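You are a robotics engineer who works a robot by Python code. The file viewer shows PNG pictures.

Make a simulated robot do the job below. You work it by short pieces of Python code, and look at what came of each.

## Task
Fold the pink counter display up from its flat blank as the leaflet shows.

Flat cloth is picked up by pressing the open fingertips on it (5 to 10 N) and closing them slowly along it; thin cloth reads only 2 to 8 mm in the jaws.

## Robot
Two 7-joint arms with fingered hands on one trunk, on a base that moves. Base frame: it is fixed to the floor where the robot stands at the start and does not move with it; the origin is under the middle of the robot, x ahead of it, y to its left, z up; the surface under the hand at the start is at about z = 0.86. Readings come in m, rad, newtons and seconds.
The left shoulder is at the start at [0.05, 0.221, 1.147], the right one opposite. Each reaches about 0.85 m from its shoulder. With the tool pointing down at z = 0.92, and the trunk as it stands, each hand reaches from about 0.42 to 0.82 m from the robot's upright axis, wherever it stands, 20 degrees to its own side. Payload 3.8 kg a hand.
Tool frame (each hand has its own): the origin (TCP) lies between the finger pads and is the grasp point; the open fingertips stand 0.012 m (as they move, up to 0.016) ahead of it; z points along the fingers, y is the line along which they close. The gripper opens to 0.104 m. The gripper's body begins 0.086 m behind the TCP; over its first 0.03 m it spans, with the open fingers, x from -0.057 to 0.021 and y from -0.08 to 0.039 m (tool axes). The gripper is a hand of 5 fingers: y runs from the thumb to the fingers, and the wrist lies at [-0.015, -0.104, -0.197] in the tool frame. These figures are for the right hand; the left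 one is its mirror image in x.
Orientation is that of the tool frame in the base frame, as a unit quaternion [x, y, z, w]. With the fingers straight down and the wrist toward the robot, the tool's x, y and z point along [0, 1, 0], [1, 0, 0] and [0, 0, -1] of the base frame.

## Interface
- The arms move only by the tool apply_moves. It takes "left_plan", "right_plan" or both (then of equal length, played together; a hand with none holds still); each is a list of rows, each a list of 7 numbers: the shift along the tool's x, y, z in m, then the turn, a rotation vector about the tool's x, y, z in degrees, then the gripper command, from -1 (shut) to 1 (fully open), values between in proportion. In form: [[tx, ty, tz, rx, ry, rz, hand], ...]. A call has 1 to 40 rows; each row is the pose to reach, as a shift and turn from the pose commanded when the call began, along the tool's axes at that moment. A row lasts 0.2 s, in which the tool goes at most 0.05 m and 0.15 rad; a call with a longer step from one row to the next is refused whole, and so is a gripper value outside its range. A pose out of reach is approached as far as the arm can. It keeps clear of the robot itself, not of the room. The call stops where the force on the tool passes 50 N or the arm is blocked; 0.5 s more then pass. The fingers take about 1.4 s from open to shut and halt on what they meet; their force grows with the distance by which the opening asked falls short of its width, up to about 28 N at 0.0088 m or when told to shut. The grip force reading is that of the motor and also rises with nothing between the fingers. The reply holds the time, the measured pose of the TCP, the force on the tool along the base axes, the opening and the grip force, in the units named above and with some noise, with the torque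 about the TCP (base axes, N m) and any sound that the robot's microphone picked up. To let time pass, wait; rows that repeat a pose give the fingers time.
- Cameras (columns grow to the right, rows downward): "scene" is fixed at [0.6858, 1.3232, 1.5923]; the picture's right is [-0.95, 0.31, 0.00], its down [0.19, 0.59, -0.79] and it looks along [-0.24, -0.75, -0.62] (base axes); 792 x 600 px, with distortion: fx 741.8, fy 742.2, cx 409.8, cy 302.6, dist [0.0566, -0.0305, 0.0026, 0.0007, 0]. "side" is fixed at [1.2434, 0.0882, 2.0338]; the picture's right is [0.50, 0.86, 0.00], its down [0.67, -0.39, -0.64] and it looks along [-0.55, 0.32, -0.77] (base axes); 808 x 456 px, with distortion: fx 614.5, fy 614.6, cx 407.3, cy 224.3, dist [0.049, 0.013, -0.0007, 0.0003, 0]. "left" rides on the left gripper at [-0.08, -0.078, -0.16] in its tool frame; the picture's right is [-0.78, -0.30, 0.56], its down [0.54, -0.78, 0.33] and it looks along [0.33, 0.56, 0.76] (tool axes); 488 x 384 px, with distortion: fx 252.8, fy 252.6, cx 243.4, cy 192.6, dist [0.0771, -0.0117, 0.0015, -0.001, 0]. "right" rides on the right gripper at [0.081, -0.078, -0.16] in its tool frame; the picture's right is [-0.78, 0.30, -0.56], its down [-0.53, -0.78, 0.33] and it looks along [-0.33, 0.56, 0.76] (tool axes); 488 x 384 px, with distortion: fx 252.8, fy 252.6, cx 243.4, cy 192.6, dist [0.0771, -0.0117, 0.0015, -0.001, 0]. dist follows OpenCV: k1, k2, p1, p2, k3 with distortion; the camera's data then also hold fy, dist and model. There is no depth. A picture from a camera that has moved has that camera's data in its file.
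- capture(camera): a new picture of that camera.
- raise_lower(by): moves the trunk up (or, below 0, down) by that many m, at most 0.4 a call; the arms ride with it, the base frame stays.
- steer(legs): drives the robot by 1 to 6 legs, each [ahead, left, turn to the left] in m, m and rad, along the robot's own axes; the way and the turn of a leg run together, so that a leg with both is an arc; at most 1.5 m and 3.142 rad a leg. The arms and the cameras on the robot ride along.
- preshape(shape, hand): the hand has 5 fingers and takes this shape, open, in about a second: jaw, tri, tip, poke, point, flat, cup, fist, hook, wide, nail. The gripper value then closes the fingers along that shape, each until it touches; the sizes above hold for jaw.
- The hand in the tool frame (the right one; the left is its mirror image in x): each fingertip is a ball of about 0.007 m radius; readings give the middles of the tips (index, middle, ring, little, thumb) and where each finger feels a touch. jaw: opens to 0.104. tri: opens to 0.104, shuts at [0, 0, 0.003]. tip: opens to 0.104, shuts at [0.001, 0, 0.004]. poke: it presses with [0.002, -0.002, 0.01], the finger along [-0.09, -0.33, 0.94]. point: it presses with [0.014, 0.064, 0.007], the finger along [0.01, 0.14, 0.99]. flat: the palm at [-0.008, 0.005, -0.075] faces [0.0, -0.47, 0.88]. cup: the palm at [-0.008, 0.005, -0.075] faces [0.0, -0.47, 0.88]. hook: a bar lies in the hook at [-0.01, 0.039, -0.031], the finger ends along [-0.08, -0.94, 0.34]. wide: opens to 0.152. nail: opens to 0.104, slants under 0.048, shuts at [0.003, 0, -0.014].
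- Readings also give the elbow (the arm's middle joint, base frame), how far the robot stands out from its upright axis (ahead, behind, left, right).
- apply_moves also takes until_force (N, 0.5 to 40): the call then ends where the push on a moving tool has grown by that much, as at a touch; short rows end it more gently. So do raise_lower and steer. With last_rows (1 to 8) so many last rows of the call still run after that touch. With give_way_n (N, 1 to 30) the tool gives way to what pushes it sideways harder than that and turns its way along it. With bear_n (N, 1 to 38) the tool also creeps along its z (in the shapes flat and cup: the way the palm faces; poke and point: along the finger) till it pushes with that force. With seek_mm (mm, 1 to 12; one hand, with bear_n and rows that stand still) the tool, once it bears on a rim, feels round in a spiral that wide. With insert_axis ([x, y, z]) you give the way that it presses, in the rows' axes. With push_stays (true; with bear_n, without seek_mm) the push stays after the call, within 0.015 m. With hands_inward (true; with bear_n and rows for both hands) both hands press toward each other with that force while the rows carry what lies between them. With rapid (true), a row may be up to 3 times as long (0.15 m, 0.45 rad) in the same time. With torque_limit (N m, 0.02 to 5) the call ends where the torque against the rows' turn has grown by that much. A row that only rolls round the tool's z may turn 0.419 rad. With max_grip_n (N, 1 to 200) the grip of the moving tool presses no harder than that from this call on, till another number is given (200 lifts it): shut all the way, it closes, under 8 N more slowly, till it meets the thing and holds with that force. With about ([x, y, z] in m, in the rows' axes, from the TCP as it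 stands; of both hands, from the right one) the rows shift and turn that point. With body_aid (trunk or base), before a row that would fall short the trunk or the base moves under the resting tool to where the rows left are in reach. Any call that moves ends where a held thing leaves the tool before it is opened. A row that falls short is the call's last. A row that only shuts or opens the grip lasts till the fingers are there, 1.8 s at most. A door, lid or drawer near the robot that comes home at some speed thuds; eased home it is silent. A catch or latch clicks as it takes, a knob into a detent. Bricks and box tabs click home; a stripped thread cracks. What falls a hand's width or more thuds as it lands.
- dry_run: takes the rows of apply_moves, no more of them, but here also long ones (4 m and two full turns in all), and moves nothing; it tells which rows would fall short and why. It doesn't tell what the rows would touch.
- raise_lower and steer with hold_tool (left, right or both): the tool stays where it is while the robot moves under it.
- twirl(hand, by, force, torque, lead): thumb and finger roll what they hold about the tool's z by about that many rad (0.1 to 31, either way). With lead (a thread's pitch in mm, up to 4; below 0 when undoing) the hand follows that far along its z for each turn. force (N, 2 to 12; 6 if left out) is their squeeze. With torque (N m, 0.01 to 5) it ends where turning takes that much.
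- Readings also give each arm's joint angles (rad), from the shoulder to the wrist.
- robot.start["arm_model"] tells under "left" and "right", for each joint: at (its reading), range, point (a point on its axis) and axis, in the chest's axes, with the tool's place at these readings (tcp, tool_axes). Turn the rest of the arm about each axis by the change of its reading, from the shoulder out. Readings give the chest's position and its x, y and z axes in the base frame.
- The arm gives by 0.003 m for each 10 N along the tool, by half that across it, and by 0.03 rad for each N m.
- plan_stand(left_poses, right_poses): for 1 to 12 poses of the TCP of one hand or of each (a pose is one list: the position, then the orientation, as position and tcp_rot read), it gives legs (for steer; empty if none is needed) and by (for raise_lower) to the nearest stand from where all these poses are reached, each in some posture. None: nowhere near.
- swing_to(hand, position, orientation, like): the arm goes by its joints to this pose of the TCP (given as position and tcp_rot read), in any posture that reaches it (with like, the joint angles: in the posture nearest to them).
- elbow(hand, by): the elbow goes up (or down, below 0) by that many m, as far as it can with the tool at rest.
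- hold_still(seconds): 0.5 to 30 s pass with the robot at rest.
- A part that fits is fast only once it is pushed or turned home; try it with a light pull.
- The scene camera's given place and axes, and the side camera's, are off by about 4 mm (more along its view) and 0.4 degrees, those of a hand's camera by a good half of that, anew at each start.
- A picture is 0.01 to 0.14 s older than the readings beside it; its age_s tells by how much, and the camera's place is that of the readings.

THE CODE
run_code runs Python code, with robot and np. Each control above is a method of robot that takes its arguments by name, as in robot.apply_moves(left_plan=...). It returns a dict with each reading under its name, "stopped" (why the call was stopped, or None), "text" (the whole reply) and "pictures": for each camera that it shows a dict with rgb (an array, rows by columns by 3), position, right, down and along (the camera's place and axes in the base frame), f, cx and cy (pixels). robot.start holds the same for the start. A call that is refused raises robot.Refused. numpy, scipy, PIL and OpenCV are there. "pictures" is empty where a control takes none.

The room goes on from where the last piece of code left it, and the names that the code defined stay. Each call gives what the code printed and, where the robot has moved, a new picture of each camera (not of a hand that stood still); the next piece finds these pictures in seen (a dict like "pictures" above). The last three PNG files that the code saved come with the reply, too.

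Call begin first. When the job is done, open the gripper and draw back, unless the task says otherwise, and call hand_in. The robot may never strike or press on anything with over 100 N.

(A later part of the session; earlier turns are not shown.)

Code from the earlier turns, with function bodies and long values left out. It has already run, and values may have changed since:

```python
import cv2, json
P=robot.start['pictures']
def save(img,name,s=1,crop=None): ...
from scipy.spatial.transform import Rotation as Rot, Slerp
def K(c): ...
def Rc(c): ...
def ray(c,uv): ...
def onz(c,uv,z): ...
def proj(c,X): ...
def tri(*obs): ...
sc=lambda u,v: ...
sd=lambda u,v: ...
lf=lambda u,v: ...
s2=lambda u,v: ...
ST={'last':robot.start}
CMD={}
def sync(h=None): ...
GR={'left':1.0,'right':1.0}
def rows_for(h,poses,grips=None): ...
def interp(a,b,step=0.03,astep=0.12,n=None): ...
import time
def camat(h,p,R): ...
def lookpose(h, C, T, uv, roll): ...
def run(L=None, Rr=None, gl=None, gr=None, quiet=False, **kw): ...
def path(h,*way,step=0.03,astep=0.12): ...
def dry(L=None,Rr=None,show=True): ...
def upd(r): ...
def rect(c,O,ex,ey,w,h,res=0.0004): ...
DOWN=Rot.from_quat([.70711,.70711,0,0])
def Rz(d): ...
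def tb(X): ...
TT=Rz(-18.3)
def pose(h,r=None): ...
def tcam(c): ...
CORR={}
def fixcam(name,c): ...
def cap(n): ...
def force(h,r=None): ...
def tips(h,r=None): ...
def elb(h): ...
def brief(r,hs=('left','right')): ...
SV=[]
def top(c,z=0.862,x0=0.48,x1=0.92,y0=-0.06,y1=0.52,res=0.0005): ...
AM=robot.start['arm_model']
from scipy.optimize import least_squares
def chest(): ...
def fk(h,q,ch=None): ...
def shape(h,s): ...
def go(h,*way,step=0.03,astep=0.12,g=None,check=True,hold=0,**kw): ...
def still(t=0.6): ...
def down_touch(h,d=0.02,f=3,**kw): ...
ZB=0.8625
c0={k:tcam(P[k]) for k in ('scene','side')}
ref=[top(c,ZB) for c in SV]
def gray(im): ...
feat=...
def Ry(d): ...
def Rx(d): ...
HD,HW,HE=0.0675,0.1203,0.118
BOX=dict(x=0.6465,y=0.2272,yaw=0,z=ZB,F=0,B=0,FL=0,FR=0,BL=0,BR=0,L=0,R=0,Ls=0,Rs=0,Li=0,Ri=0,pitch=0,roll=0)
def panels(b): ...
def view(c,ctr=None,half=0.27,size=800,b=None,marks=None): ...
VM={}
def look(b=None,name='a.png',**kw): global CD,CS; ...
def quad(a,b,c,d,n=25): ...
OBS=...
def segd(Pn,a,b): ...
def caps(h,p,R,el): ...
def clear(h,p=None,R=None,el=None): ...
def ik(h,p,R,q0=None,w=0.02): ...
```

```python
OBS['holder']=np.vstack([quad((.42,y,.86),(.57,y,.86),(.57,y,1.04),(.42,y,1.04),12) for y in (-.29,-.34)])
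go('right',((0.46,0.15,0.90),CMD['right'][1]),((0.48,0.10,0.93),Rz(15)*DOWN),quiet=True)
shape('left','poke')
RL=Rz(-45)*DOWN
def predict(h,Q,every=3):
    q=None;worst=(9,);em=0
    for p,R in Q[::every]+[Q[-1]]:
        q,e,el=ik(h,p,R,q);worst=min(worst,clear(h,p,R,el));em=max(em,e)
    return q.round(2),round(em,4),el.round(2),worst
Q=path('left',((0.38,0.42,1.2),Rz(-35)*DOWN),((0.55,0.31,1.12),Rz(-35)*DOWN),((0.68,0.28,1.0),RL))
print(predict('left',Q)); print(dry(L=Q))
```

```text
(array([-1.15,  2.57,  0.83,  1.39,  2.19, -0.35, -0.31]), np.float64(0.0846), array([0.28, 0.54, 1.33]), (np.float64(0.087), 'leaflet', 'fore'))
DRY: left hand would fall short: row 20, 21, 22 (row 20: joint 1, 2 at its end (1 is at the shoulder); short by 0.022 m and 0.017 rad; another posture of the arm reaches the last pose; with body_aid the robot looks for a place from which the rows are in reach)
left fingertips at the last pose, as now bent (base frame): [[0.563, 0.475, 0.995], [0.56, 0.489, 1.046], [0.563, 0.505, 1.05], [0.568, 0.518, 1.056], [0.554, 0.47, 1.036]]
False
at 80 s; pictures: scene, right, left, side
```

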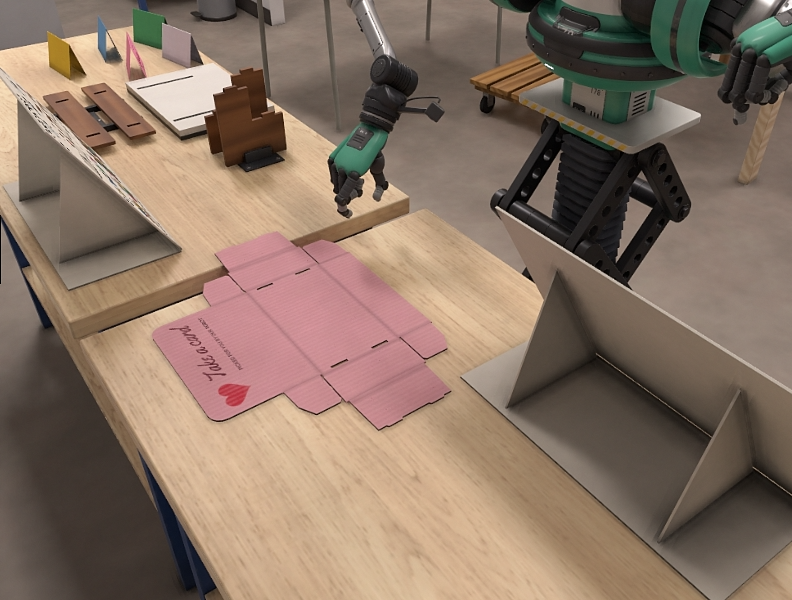

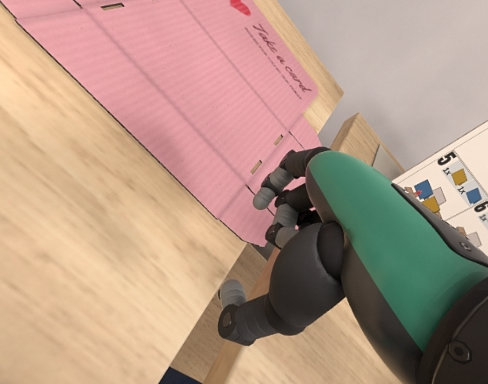

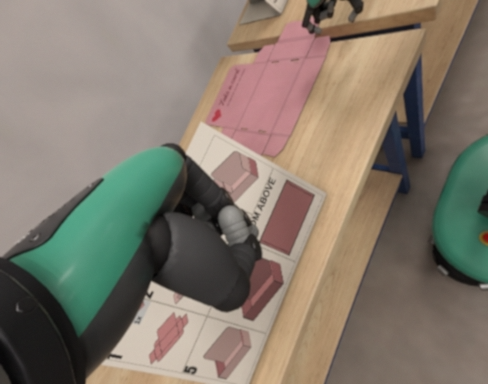

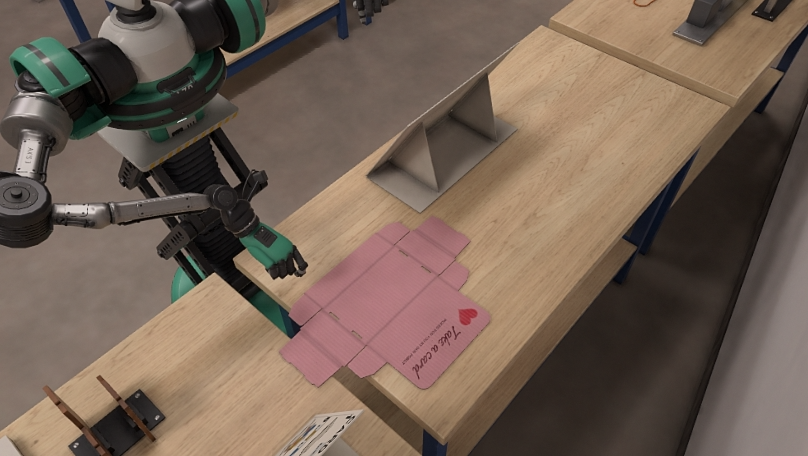

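```python
rng=np.random.default_rng(0)
def margin(h,q):
    rg=np.array(AM[h]['range']);return np.minimum(q-rg[:,0],rg[:,1]-q).min()
def ikall(h,p,R,n=25):
    rg=np.array(AM[h]['range']);out=[]
    for i in range(n):
        q,e,el=ik(h,np.array(p),R,rng.uniform(rg[:,0]*0.8,rg[:,1]*0.8),w=0.003)
        if e<0.003: out.append((round(margin(h,q),2),q.round(2).tolist(),el.round(2).tolist(),clear(h,np.array(p),R,el)[0]))
    return sorted(out,reverse=True)
t0=time.time()
for h,p,R in (('left',(0.68,0.28,0.875),RL),('left',(0.42,0.36,1.12),Rz(-30)*DOWN),('right',(0.62,0.11,0.9),Rz(90)*DOWN),('right',(0.85,0.16,0.86),DOWN)):
    print(h,p)
    for s in ikall(h,p,R)[:7]: print('  ',s)
print(time.time()-t0)
```

```text
left (0.68, 0.28, 0.875)
   (np.float64(0.51), [1.09, 0.11, -0.65, 0.55, -2.13, 0.96, 2.43], [0.3, 0.42, 1.12], np.float64(0.047))
   (np.float64(0.46), [1.06, 0.06, -0.44, 0.55, 0.83, -1.0, -0.75], [0.29, 0.41, 1.12], np.float64(0.052))
   (np.float64(0.45), [1.05, 0.05, -0.4, 0.55, 0.79, -1.01, -0.76], [0.29, 0.41, 1.12], np.float64(0.052))
   (np.float64(0.44), [1.05, 0.04, -0.36, 0.55, 0.75, -1.02, -0.77], [0.29, 0.4, 1.12], np.float64(0.053))
   (np.float64(0.44), [1.05, 0.04, -0.38, 0.55, 0.77, -1.01, -0.77], [0.29, 0.41, 1.12], np.float64(0.053))
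   (np.float64(0.41), [1.04, 0.01, -0.27, 0.55, 0.67, -1.03, -0.79], [0.29, 0.4, 1.12], np.float64(0.055))
   (np.float64(0.41), [1.04, 0.01, -0.27, 0.55, 0.67, -1.03, -0.79], [0.29, 0.4, 1.12], np.float64(0.055))
left (0.42, 0.36, 1.12)
   (np.float64(0.23), [2.08, 1.31, -1.83, 2.29, 1.48, -1.05, 0.51], [0.13, 0.68, 1.29], np.float64(0.103))
   (np.float64(0.23), [1.92, 1.31, -1.67, 2.29, -1.68, 1.09, -2.63], [0.13, 0.68, 1.28], np.float64(0.103))
   (np.float64(0.23), [1.36, 1.28, -1.08, 2.29, 1.39, -1.23, 0.49], [0.14, 0.68, 1.24], np.float64(0.103))
   (np.float64(0.23), [1.18, 1.24, -0.88, 2.29, 1.35, -1.29, 0.47], [0.14, 0.67, 1.22], np.float64(0.103))
   (np.float64(0.23), [-0.14, 2.34, 0.25, 2.29, 1.9, -0.48, 0.42], [0.1, 0.61, 1.45], np.float64(0.103))
   (np.float64(0.0), [-1.15, 1.83, 1.4, 2.29, 1.47, -1.08, 0.51], [0.13, 0.68, 1.28], np.float64(0.103))
right (0.62, 0.11, 0.9)
   (np.float64(0.24), [1.4, 0.07, -1.8, 0.28, -0.71, 1.23, 1.56], [0.32, -0.03, 1.18], np.float64(0.184))
   (np.float64(0.24), [1.37, 0.08, -1.6, 0.28, -0.92, 1.25, 1.58], [0.32, -0.03, 1.18], np.float64(0.184))
   (np.float64(0.24), [1.36, 0.08, -1.51, 0.27, -1.01, 1.26, 1.59], [0.32, -0.03, 1.18], np.float64(0.184))
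   (np.float64(0.24), [1.32, 0.07, -1.25, 0.28, 1.87, -1.29, -1.54], [0.32, -0.03, 1.17], np.float64(0.184))
   (np.float64(0.24), [1.27, 0.04, -0.81, 0.27, -1.71, 1.34, 1.61], [0.32, -0.03, 1.17], np.float64(0.184))
   (np.float64(0.24), [1.26, 0.03, -0.7, 0.28, -1.83, 1.36, 1.61], [0.32, -0.03, 1.17], np.float64(0.184))
   (np.float64(0.24), [1.25, 0.01, -0.57, 0.27, 1.19, -1.37, -1.54], [0.31, -0.03, 1.17], np.float64(0.184))
right (0.85, 0.16, 0.86)
21.981017112731934
at 80 s; pictures: none, as the robot has not moved
```

```python
# faster FK
def _rod(a,t):
    K_=np.array([[0,-a[2],a[1]],[a[2],0,-a[0]],[-a[1],a[0],0]]);return np.eye(3)+np.sin(t)*K_+(1-np.cos(t))*K_@K_
_A={h:(np.array(AM[h]['axis'])/np.linalg.norm(AM[h]['axis'],axis=1)[:,None],np.array(AM[h]['point']),np.array(AM[h]['at']),np.array(AM[h]['tcp']),np.array(AM[h]['tool_axes']).T) for h in ('left','right')}
def fk2(h,q,ch):
    A,Pt,at,tcp,Ta=_A[h];cp,cR=ch;R=cR.copy();t=cp.copy();js=np.zeros((7,3));ax=np.zeros((7,3))
    for i in range(7):
        js[i]=R@Pt[i]+t;ax[i]=R@A[i];Ri=_rod(A[i],q[i]-at[i]);t=R@(Pt[i]-Ri@Pt[i])+t;R=R@Ri
    return R@tcp+t,R@Ta,js,ax
def ik(h,p,R,q0=None,w=None,it=60,ch=None):
    q=np.array(ST['last'][h+'_joint angles'] if q0 is None else q0,float);rg=np.array(AM[h]['range']);ch=ch or chest();Rm=R.as_matrix()
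    for k in range(it):
        a,b,js,ax=fk2(h,q,ch);e=np.r_[p-a,0.2*cv2.Rodrigues(Rm@b.T)[0].ravel()]
        if np.abs(e).max()<1e-4: break
        J=np.vstack([np.cross(ax,a-js).T,0.2*ax.T])
        for _ in range(3):
            dq=J.T@np.linalg.solve(J@J.T+1e-4*np.eye(6),e)
            bad=((q<=rg[:,0])&(dq<0))|((q>=rg[:,1])&(dq>0))
            if not bad.any(): break
            J[:,bad]=0
        q=np.clip(q+dq*min(1,0.4/(np.abs(dq).max()+1e-9)),rg[:,0],rg[:,1])
    return q,np.linalg.norm(e),js[3]
def swingcheck(h,q1):
    q0=np.array(ST['last'][h+'_joint angles']);o=[]
    for s in np.linspace(0,1,13):
        p,R,js=fk(h,q0+(np.array(q1)-q0)*s);o.append((p.round(2).tolist(),js[3].round(2).tolist(),float(clear(h,p,R,js[3])[0])))
    return o
def swing(h,p,R,like=None):
    kw={} if like is None else {'like':[float(x) for x in like]}
    r=robot.swing_to(hand=h,position=[float(x) for x in TT.inv().apply(p)],orientation=[float(x) for x in (TT.inv()*R).as_quat()],**kw)
    upd(r);print(brief(r,[h]),r[h+'_joint angles']);return r
pt,Rt=np.array((0.42,0.36,1.2)),Rz(-30)*DOWN
q1,e,el=ik('left',pt,Rt,[1.3,1.1,-0.9,2.2,1.3,-1.3,0.4]);print(q1,e,el)
for o in swingcheck('left',q1):print(o)
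```

```text
[ 1.3843  1.1507 -0.8288  2.1875  1.5011 -1.4818  0.4691] 7.415949517396132e-05 [0.1708 0.6613 1.2388]
([0.26, 0.6, 1.22], [-0.05, 0.68, 1.19], 0.256)
([0.28, 0.59, 1.21], [-0.03, 0.68, 1.17], 0.232)
([0.3, 0.57, 1.2], [-0.01, 0.68, 1.16], 0.21)
([0.32, 0.55, 1.2], [0.01, 0.68, 1.15], 0.19)
([0.34, 0.52, 1.19], [0.04, 0.68, 1.14], 0.173)
([0.35, 0.49, 1.19], [0.06, 0.67, 1.14], 0.16)
([0.37, 0.47, 1.2], [0.08, 0.67, 1.15], 0.152)
([0.38, 0.44, 1.2], [0.11, 0.67, 1.16], 0.146)
([0.39, 0.42, 1.2], [0.12, 0.67, 1.17], 0.145)
([0.4, 0.4, 1.2], [0.14, 0.67, 1.18], 0.147)
([0.41, 0.38, 1.2], [0.15, 0.66, 1.2], 0.152)
([0.41, 0.37, 1.2], [0.16, 0.66, 1.22], 0.157)
([0.42, 0.36, 1.2], [0.17, 0.66, 1.24], 0.16)
at 80 s; pictures: none, as the robot has not moved
```

```python
swing('left',pt,Rt,q1)
go('right',((0.50,0.08,1.0),Rz(15)*DOWN))
r=upd(robot.steer(legs=[[0.04,-0.02,0]]));print(brief(r),r['robot x, y, heading'],TT.apply(r['robot x, y, heading'][:2]+[0]),r['stands out'])
```

```text
t=84.7 stop=None
 left p=[0.4194 0.3595 1.2003] F=[-0.2  0.7  0.1] w=0.0001 elbow=[0.17 0.66 1.23] [1.346, 1.145, -0.796, 2.192, 1.489, -1.489, 0.468]
t=85.7 stop=None
 right p=[0.4991 0.0789 1.0012] F=[ 0.9 -0.1 -0.1] w=0.0566 elbow=[ 0.25 -0.24  1.27]
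t=87.3 stop=None
 left p=[0.4628 0.3386 1.1999] F=[ 0.1 -0.3  0.2] w=0.0001 elbow=[0.21 0.64 1.24]
 right p=[0.5402 0.0596 1.0006] F=[ 0.5 -0.7 -0.4] w=0.0566 elbow=[ 0.29 -0.26  1.27] [-0.0063, 0.1691, 0.326] [0.0471 0.1625 0.    ] [0.555, 0.339, 0.554, 0.495]
at 87 s; pictures: scene, right, left, side
```

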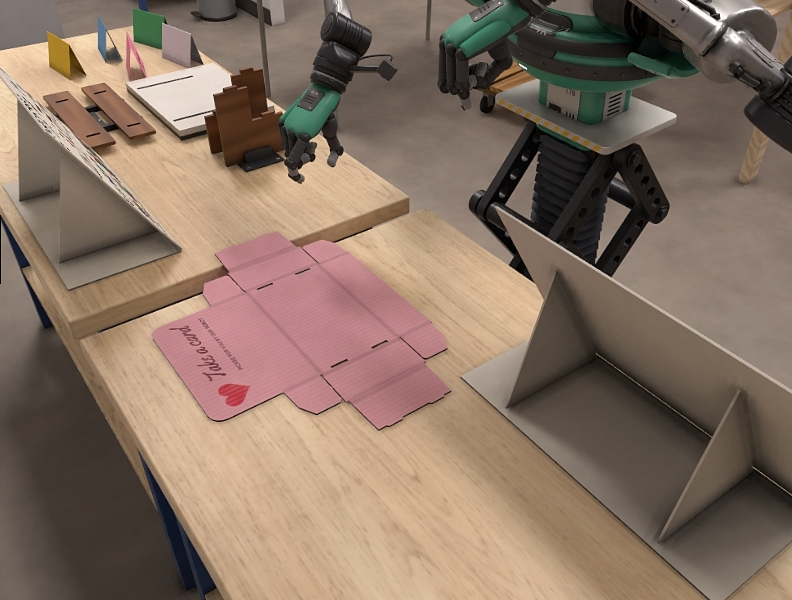

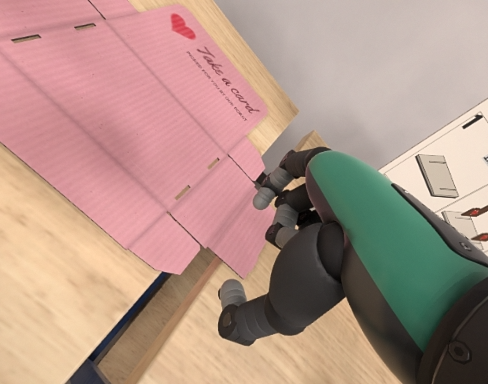

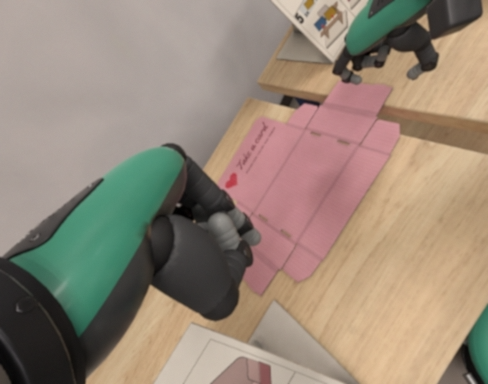

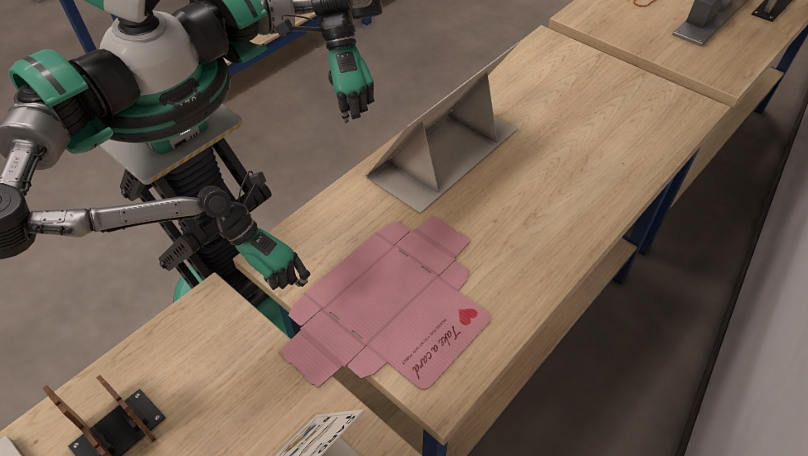

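```python
go('right',((0.52,0.0,1.12),Rz(15)*DOWN),quiet=True)
q=np.array(ST['last']['right_joint angles']);print(q)
q1=q+[0,0,0,0,np.pi,-2*q[5],np.pi]
q1,e,el=ik('right',*CMD['right'],q1);print(q1,e)
sc_=swingcheck('right',q1)
for o in sc_:print(o)
if min(o[2] for o in sc_)>0.06 and min(o[0][2] for o in sc_)>1.03 and max(o[0][1] for o in sc_)<0.2:
    swing('right',*CMD['right'],q1)
```

```text
[ 1.92   1.105 -1.705  2.131 -1.857  1.159 -2.29 ]
[ 1.919   1.1008 -1.7052  2.1256  1.2877 -1.1596  0.8518] 7.638326071205083e-06
([0.52, -0.0, 1.12], [0.23, -0.31, 1.3], 0.252)
([0.49, 0.07, 1.14], [0.23, -0.31, 1.3], 0.252)
([0.47, 0.13, 1.18], [0.23, -0.31, 1.3], 0.252)
([0.47, 0.16, 1.24], [0.23, -0.31, 1.3], 0.252)
([0.49, 0.17, 1.29], [0.23, -0.31, 1.3], 0.252)
([0.52, 0.16, 1.34], [0.23, -0.31, 1.3], 0.252)
([0.56, 0.13, 1.35], [0.23, -0.31, 1.3], 0.252)
([0.6, 0.1, 1.35], [0.23, -0.31, 1.3], 0.252)
([0.62, 0.06, 1.31], [0.23, -0.31, 1.3], 0.252)
([0.63, 0.03, 1.26], [0.23, -0.31, 1.3], 0.252)
([0.61, 0.01, 1.21], [0.23, -0.31, 1.3], 0.252)
([0.57, 0.0, 1.16], [0.23, -0.31, 1.3], 0.252)
([0.52, 0.0, 1.12], [0.23, -0.31, 1.3], 0.252)
t=93.4 stop=None
 right p=[ 0.5184 -0.0002  1.1193] F=[ 0.1 -0.  -0.2] w=0.0566 elbow=[ 0.23 -0.31  1.29] [1.801, 1.11, -1.593, 2.133, 1.248, -1.194, 0.848]
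at 93 s; pictures: scene, right, side
```

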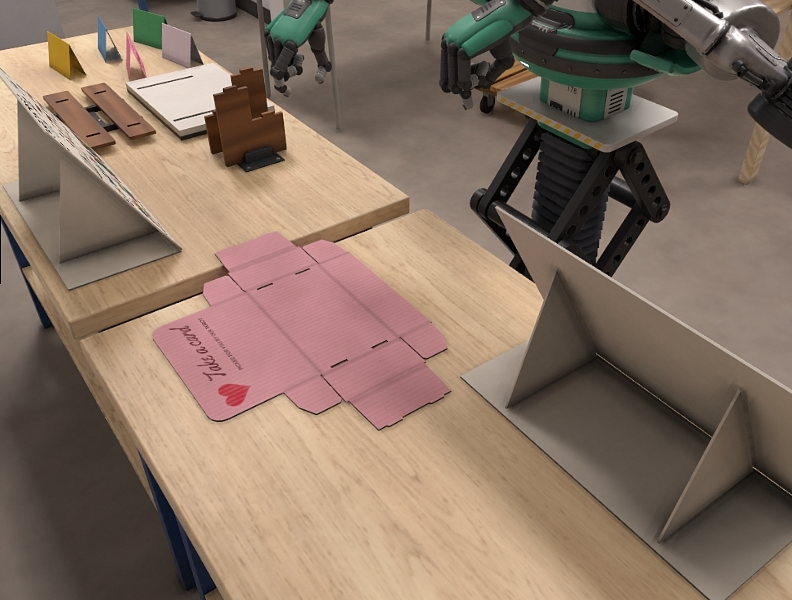

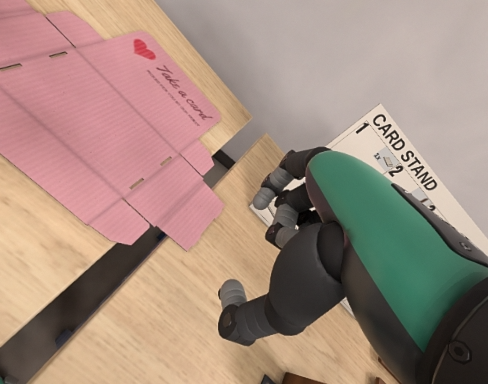

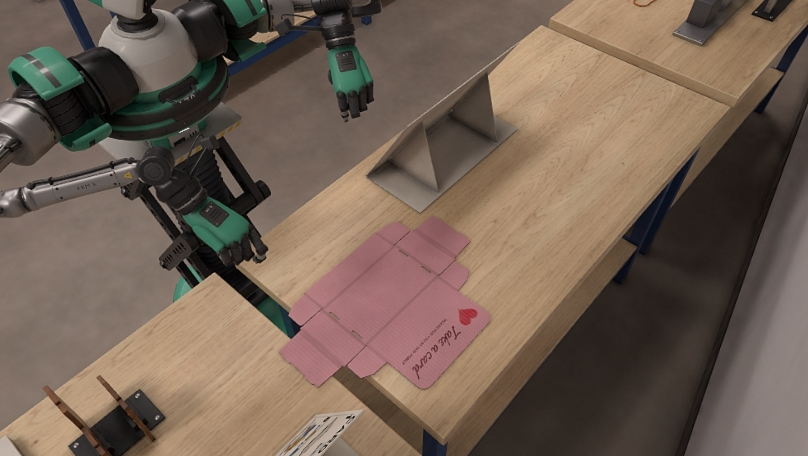

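```python
shape('right','jaw')
go('right',((0.6,0.12,0.98),DOWN),((0.648,0.225,0.89),DOWN),g=0.6,hold=2,quiet=True)
r=down_touch('right',0.025,3)
p,R=CMD['right']
go('right',(p,R),hold=4,bear_n=6,check=False)
p,R=CMD['right']
go('right',(p+[0,-0.028,0],R),(p+[-0.06,-0.028,0],R),step=0.005,bear_n=6)
p,R=CMD['right']
go('right',(p+[0,0,0.02],R),(p+[-0.03,-0.1,0.12],R),quiet=True)
BOX['x']-=0.06;BOX['y']-=0.028
look(BOX)
```

```text
t=100.1 stop=stopped in row 11 (right hand): the force on the tool changed by as much as was asked; the commanded pose now lies on the row's line, as far along as the tool got
 right p=[0.6499 0.2266 0.8754] F=[-0.3  0.1  1.3] w=0.0843 elbow=[ 0.36 -0.04  1.18]
  | right_touch: [-, [-0.0072, 0.0502, 0.0124], -, -, -]
t=101.3 stop=None
 right p=[0.6497 0.2269 0.8753] F=[-0.1  0.1  6.4] w=0.0845 elbow=[ 0.36 -0.04  1.18]
  | left_mean force: [0.11, 0.03, -0.01]
  | right_mean force: [-0.46, -0.4, 5.01]
  | right_touch: [-, [-0.0093, 0.0503, 0.0116], -, -, -]
t=105.4 stop=None
 right p=[0.5896 0.1993 0.8743] F=[2.7 0.6 6.6] w=0.0823 elbow=[ 0.36 -0.1   1.18]
  | right_touch: [-, [-0.0092, 0.0514, 0.0117], -, -, [0.0039, -0.0511, 0.0111]]
at 107 s; pictures: scene, right, side, a.png
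```

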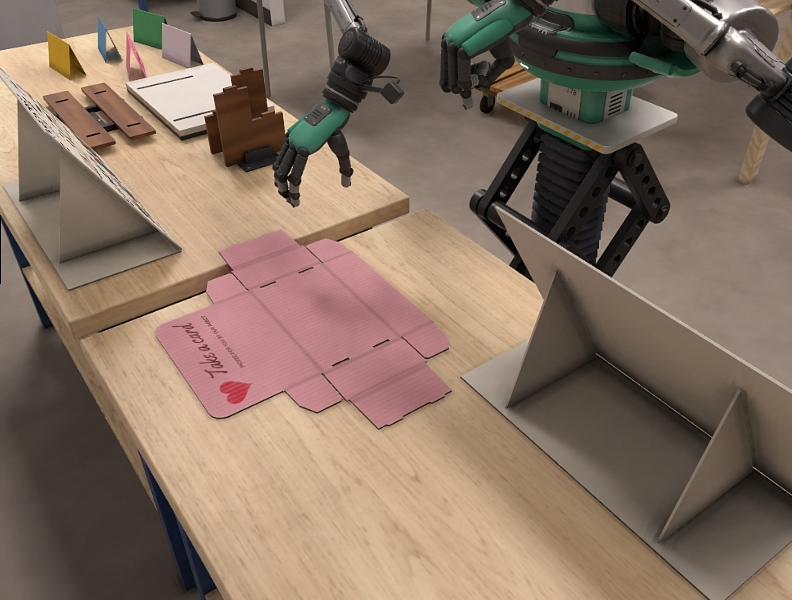

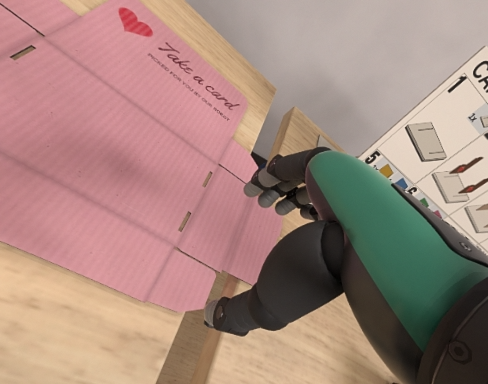

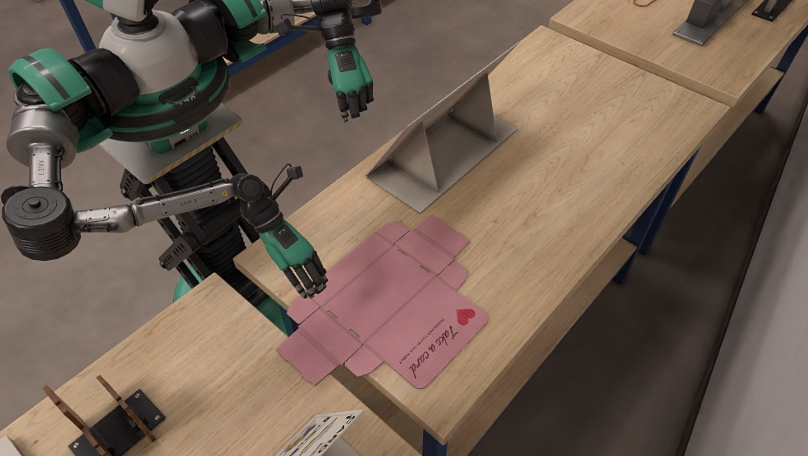

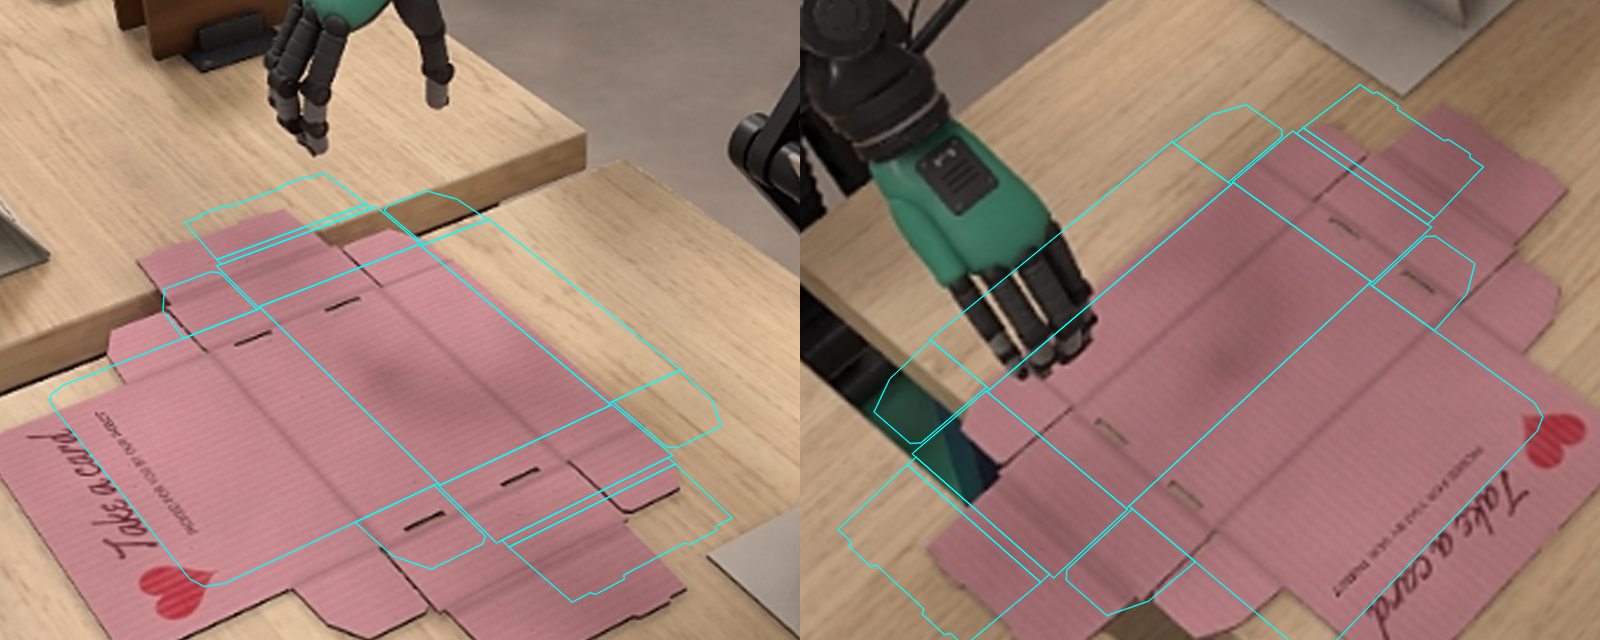

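```python
r=shape('right','wide');print(r['right_fingertips'])
go('right',((0.645,0.225,0.89),DOWN),((0.645,0.225,0.87),DOWN),hold=1,quiet=True)
r=down_touch('right',0.025,3)
p,R=CMD['right']
go('right',(p,R),hold=5,bear_n=7,check=False)
p,R=CMD['right']
go('right',(p+[0,-0.025,0],R),step=0.004,bear_n=7)
BOX['x']=0.6465;BOX['y']=0.202
look(BOX)
```

```text
[[0.0063, 0.082, -0.0131], [-0.0108, 0.0821, -0.0113], [-0.0277, 0.0809, -0.0151], [-0.0468, 0.075, -0.0348], [-0.0001, -0.0829, -0.0128]]
t=112.2 stop=stopped in row 8 (right hand): the force on the tool changed by as much as was asked; the commanded pose now lies on the row's line, as far along as the tool got
 right p=[0.6441 0.2238 0.8565] F=[-0.1 -0.3  1.8] w=0.1517 elbow=[ 0.36 -0.04  1.16]
  | right_touch: [-, [-0.0089, 0.088, -0.007], -, -, -]
t=114.0 stop=None
 right p=[0.6441 0.2237 0.8561] F=[ 0.4 -0.3  6.8] w=0.1517 elbow=[ 0.36 -0.04  1.17]
  | left_mean force: [-0.12, 0.2, 0.09]
  | right_mean force: [-0.33, -0.17, 5.6]
  | right_touch: [-, [-0.009, 0.0877, -0.0068], -, -, [-0.0004, -0.0839, -0.0075]]
t=115.8 stop=None
 right p=[0.6436 0.2017 0.8553] F=[-0.9  2.9  6.4] w=0.1516 elbow=[ 0.36 -0.06  1.17]
  | right_touch: [-, [-0.0097, 0.0869, -0.0055], -, -, [0.0002, -0.0837, -0.0086]]
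at 116 s; pictures: scene, right, side, a.png
```

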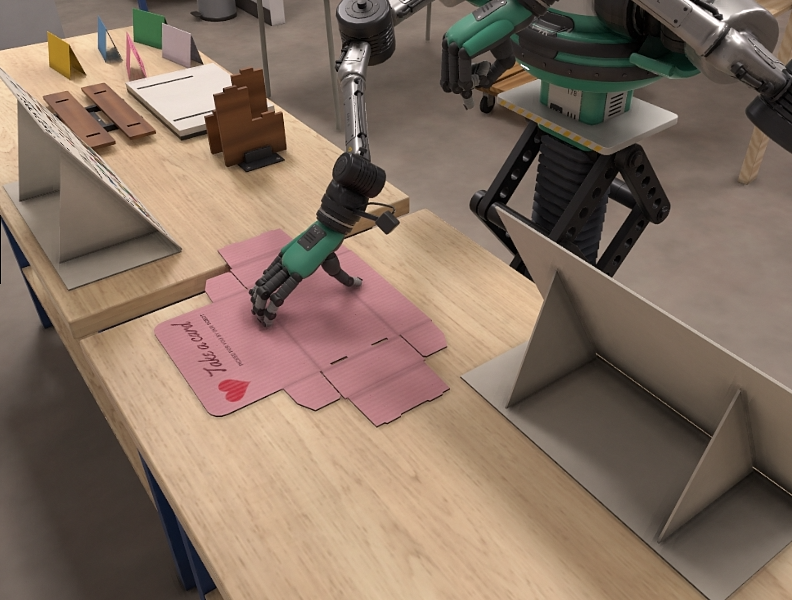

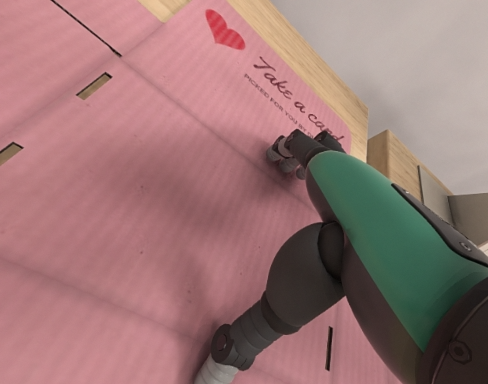

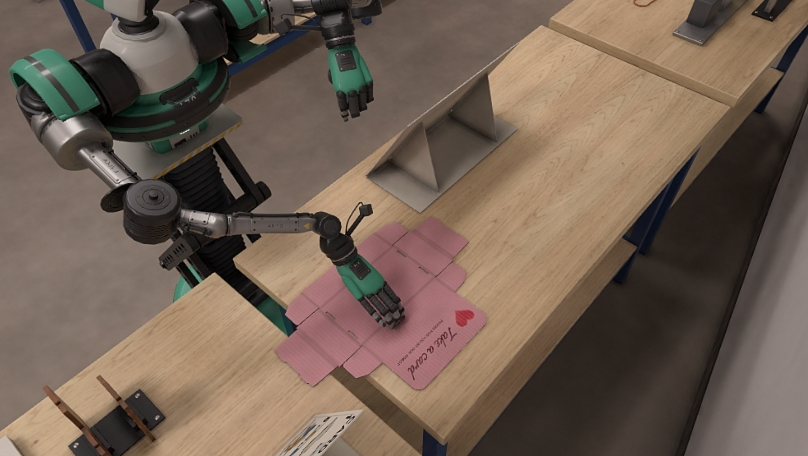

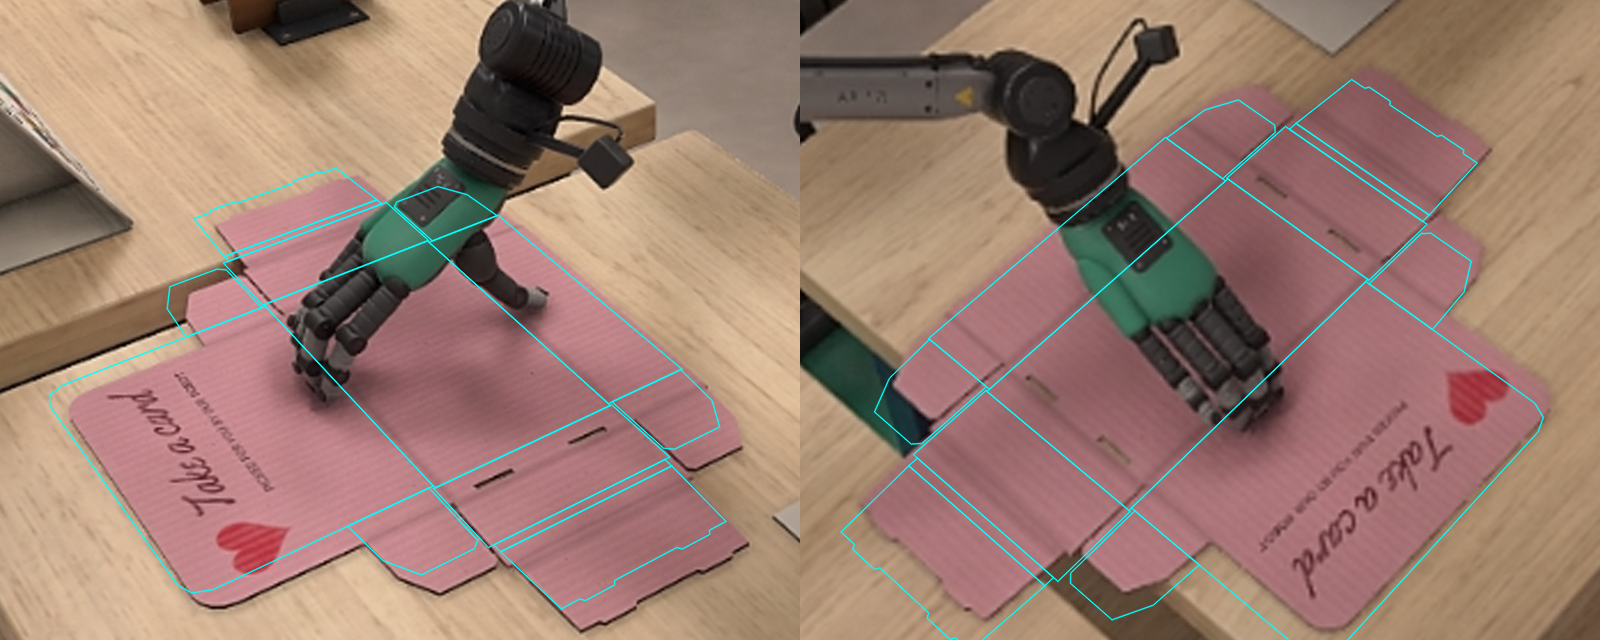

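```python
p,R=CMD['right']
go('right',(p+[0,0,0.03],R),((0.50,0.10,0.95),Rz(10)*DOWN),quiet=True)
shape('right','nail')
from scipy.ndimage import map_coordinates
def prep(c):
    im=np.asarray(c['rgb']).astype(np.float32);lab=cv2.cvtColor(im/255,cv2.COLOR_RGB2Lab)
    lab=cv2.GaussianBlur(lab,(0,0),0.7)
    pink=1/(1+np.exp(-np.clip((lab[...,1]-0.55*lab[...,2]-8)/2.5,-30,30)))
    c['_g']=[(cv2.Sobel(ch,cv2.CV_32F,1,0)/8,cv2.Sobel(ch,cv2.CV_32F,0,1)/8) for ch in (lab[...,0]/12,pink*2)]
    c['_near']=cv2.GaussianBlur(cv2.dilate(pink,np.ones((5,5))),(0,0),1)
def fproj(c,X):
    if '_R' not in c: c['_R']=Rc(c)
    Y=(X-c['position'])@c['_R'].T;x=Y[:,0]/Y[:,2];y=Y[:,1]/Y[:,2];k1,k2,p1,p2,k3=c['dist'];r2=x*x+y*y;f=1+k1*r2+k2*r2**2
    return np.c_[(x*f+2*p1*x*y+p2*(r2+2*x*x))*c['f']+c['cx'],(y*f+p1*(r2+2*y*y)+2*p2*x*y)*c['fy']+c['cy']]
def score(b,cams,names=None):
    X=[];D=[]
    for k,pl in panels(b).items():
        if names and k not in names: continue
        for a,e in zip(pl,np.roll(pl,-1,0)):
            L=np.linalg.norm(e-a);n=int(round(L/0.004))
            if n<1: continue
            t=(np.arange(n)+.5)/n;X.append(a+t[:,None]*(e-a));D.append(np.tile((e-a)/L,(n,1)))
    X=np.vstack(X);D=np.vstack(D);s=0
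    for c in cams:
        if '_g' not in c: prep(c)
        u=fproj(c,X);d=fproj(c,X+D*0.001)-u;d/=np.linalg.norm(d,axis=1)[:,None]+1e-9
        co=[u[:,1],u[:,0]];w=map_coordinates(c['_near'],co,order=1)
        for gx,gy in c['_g']:
            g=np.abs(map_coordinates(gx,co,order=1)*d[:,1]-map_coordinates(gy,co,order=1)*d[:,0]);s+=(w*np.tanh(g*2)).sum()
    return s
SUB={'F':['F','FL','FR'],'B':['B','BL','BR'],'L':['L','Ls','Li'],'R':['R','Rs','Ri'],'Ls':['Ls','Li'],'Rs':['Rs','Ri']}
def fit(b,keys,cams=None,rng_=None,rounds=3):
    cams=cams or [CS,CD];b=dict(b);rng_=rng_ or {}
    for it in range(rounds):
        for k in keys:
            r0=rng_.get(k,{'x':0.01,'y':0.01,'yaw':3,'z':0.004}.get(k,25))/(1,3,8,8,8)[it]
            names=None if k in('x','y','yaw','z','pitch','roll') else SUB.get(k,[k])
            vs=b[k]+np.linspace(-r0,r0,31 if it==0 else 13)
            ss=[score({**b,k:v},cams,names) for v in vs];b[k]=float(vs[int(np.argmax(ss))])
    print({k:round(b[k],4 if k in 'xyz' else 1) for k in keys});return b
look();BOX.update(x=0.643,y=0.222);BOX=fit(BOX,['y','x','yaw']);look(BOX)
```

```text
{'y': 0.2216, 'x': 0.6436, 'yaw': -1.1}
at 119 s; pictures: scene, right, side, a.png
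```

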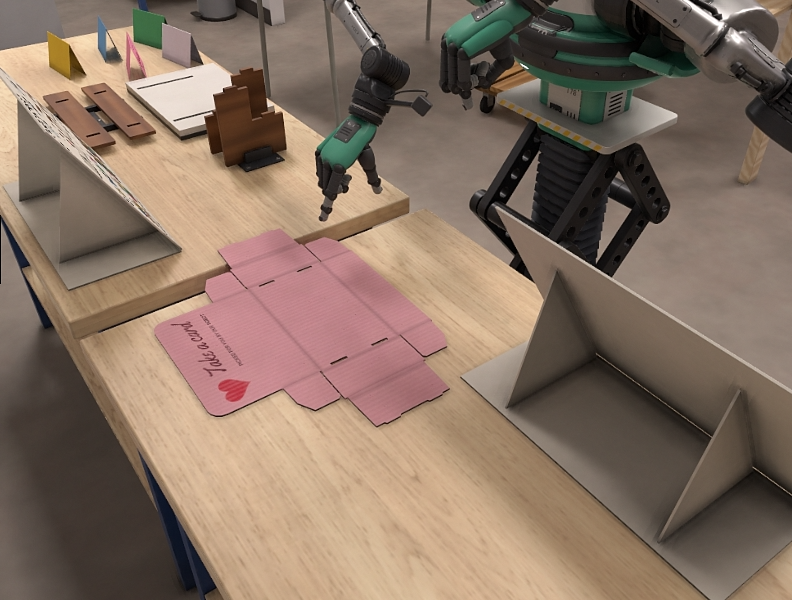

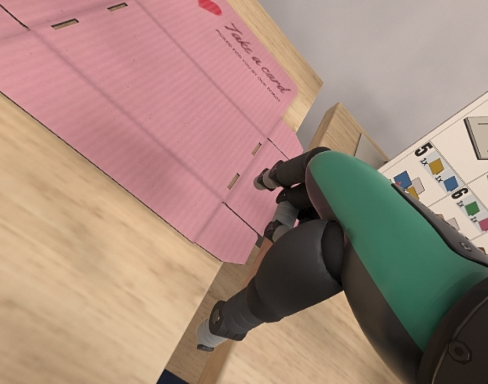

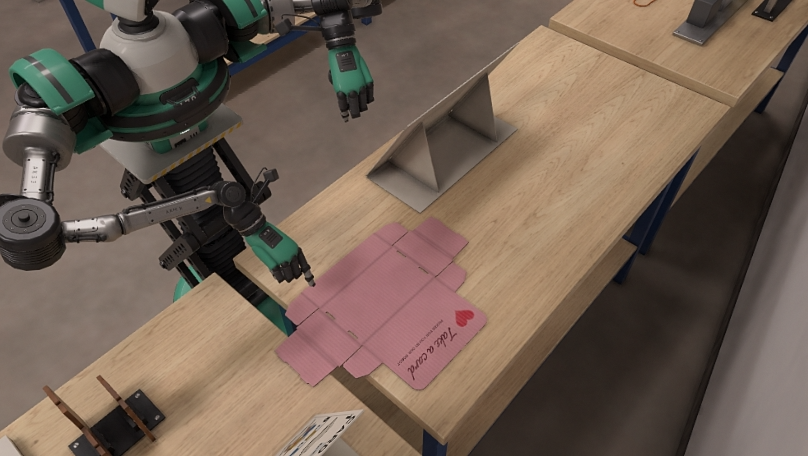

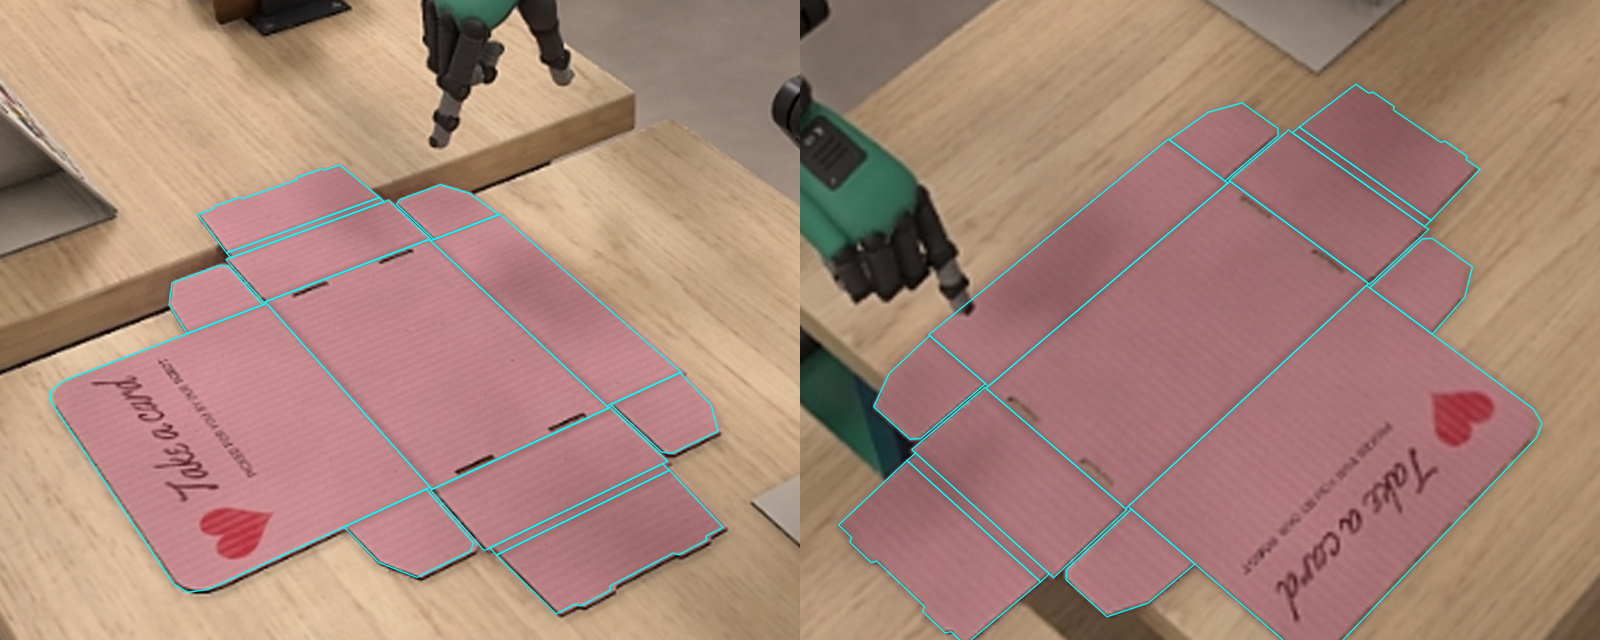

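```python
def predict(h,Q,every=2):
    q=None;worst=(9,);em=0
    for p,R in Q[::every]+[Q[-1]]:
        q,e,el=ik(h,p,R,q);worst=min(worst,clear(h,p,R,el));em=max(em,e)
    return q.round(2),round(em,4),el.round(2),worst
shape('left','tip')
RL=Rz(-40)*DOWN
Q=path('left',((0.6,0.29,1.1),RL),((0.672,0.275,0.98),RL),((0.672,0.275,0.89),RL))
print(predict('left',Q),dry(L=Q))
go('left',((0.6,0.29,1.1),RL),((0.672,0.275,0.98),RL),g=0.3);print(clear('left'),ST['last']['left_joint angles'])
Q=path('left',((0.672,0.275,0.875),RL));print(predict('left',Q),dry(L=Q))
```

```text
(array([ 1.06,  0.49, -1.11,  1.13,  1.19, -0.87, -0.21]), np.float64(0.0001), array([0.31, 0.5 , 1.12]), (np.float64(0.023), 'leaflet', 'fore')) True
t=122.9 stop=None
 left p=[0.6704 0.2754 0.9784] F=[ 0.3  0.7 -1.1] w=0.0682 elbow=[0.31 0.51 1.15]
(np.float64(0.037), 'leaflet', 'fore') [1.168, 0.552, -1.07, 1.272, 1.204, -1.044, -0.122]
(array([ 1.04,  0.48, -1.11,  1.11,  1.18, -0.85, -0.23]), np.float64(0.0001), array([0.31, 0.5 , 1.12]), (np.float64(0.022), 'leaflet', 'fore')) True
at 123 s; pictures: scene, right, left, side
```

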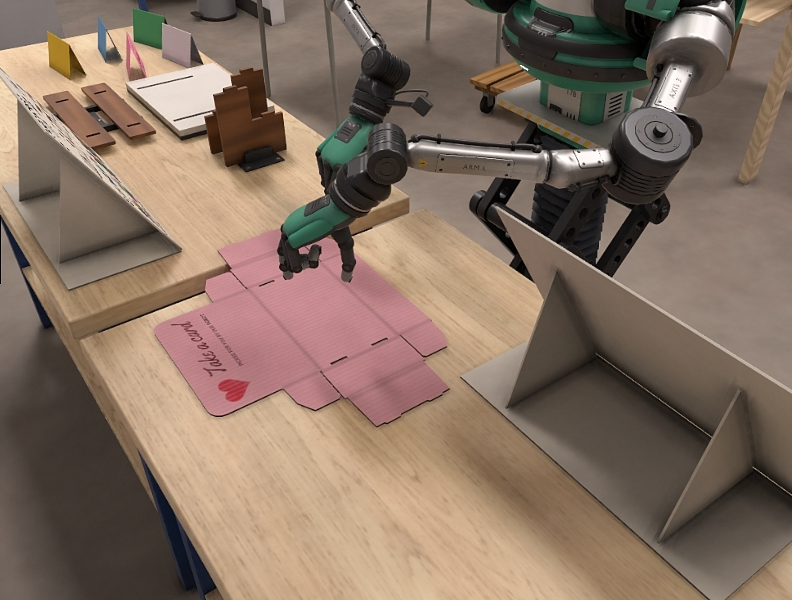

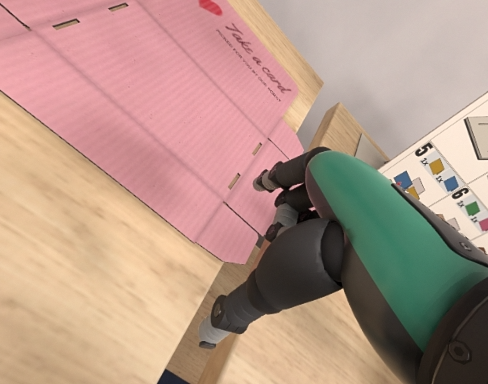

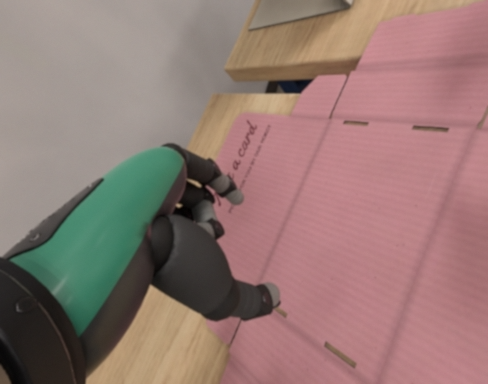

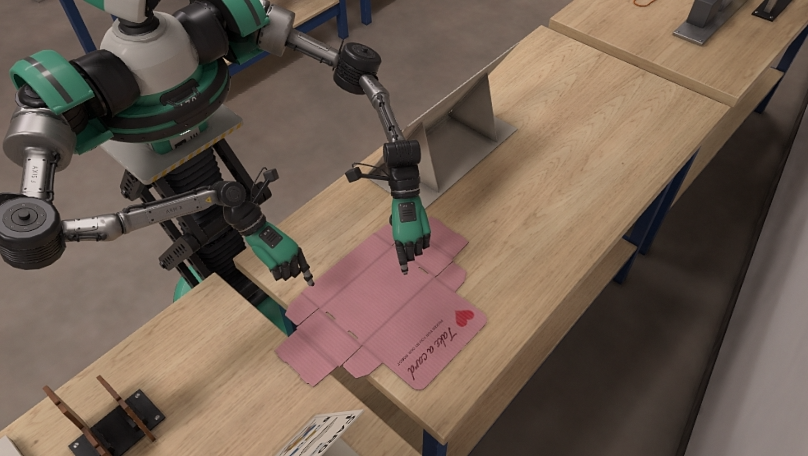

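```python
r=upd(robot.steer(legs=[[0.0,-0.05,0]]));print(brief(r),TT.apply(r['robot x, y, heading'][:2]+[0]))
RL=Rz(-32)*DOWN
Q=path('left',((0.670,0.262,0.96),RL),((0.670,0.262,0.875),RL));print(predict('left',Q))
go('left',((0.670,0.262,0.96),RL),((0.670,0.262,0.888),RL));print(clear('left'))
def press(h,extra=0.003,d=0.025):
    r=down_touch(h,d,3,quiet=True)
    p,R=CMD[h];return go(h,(p-[0,0,extra],R),step=0.001,hold=3,check=False)
press('left');print(clear('left'))
```

```text
t=124.5 stop=None
 left p=[0.6705 0.2249 0.9778] F=[-0.1 -0.5 -0.3] w=0.0682 elbow=[0.31 0.46 1.15]
 right p=[0.5012 0.0469 0.9494] F=[ 0.7 -0.1 -1. ] w=0.1001 elbow=[ 0.31 -0.29  1.23] [0.0493 0.114  0.    ]
(array([ 1.02,  0.57, -1.11,  1.19,  1.1 , -0.84, -0.05]), np.float64(0.0001), array([0.29, 0.47, 1.12]), (np.float64(0.048), 'leaflet', 'fore'))
t=125.9 stop=None
 left p=[0.6701 0.2635 0.8884] F=[0.6 0.8 0. ] w=0.0683 elbow=[0.3  0.47 1.12]
(np.float64(0.048), 'leaflet', 'fore')
t=129.7 stop=None
 left p=[0.6703 0.2626 0.8743] F=[-0.6 -0.8  4.9] w=0.0683 elbow=[0.29 0.47 1.12]
  | left_mean force: [-0.3, 0.35, 4.38]
  | left_touch: [[-0.0027, 0.0451, 0.0123], -, -, -, [-0.0036, -0.0471, 0.0106]]
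  | right_mean force: [-0.06, -0.51, -0.15]
(np.float64(0.048), 'leaflet', 'fore')
at 130 s; pictures: scene, right, left, side
```

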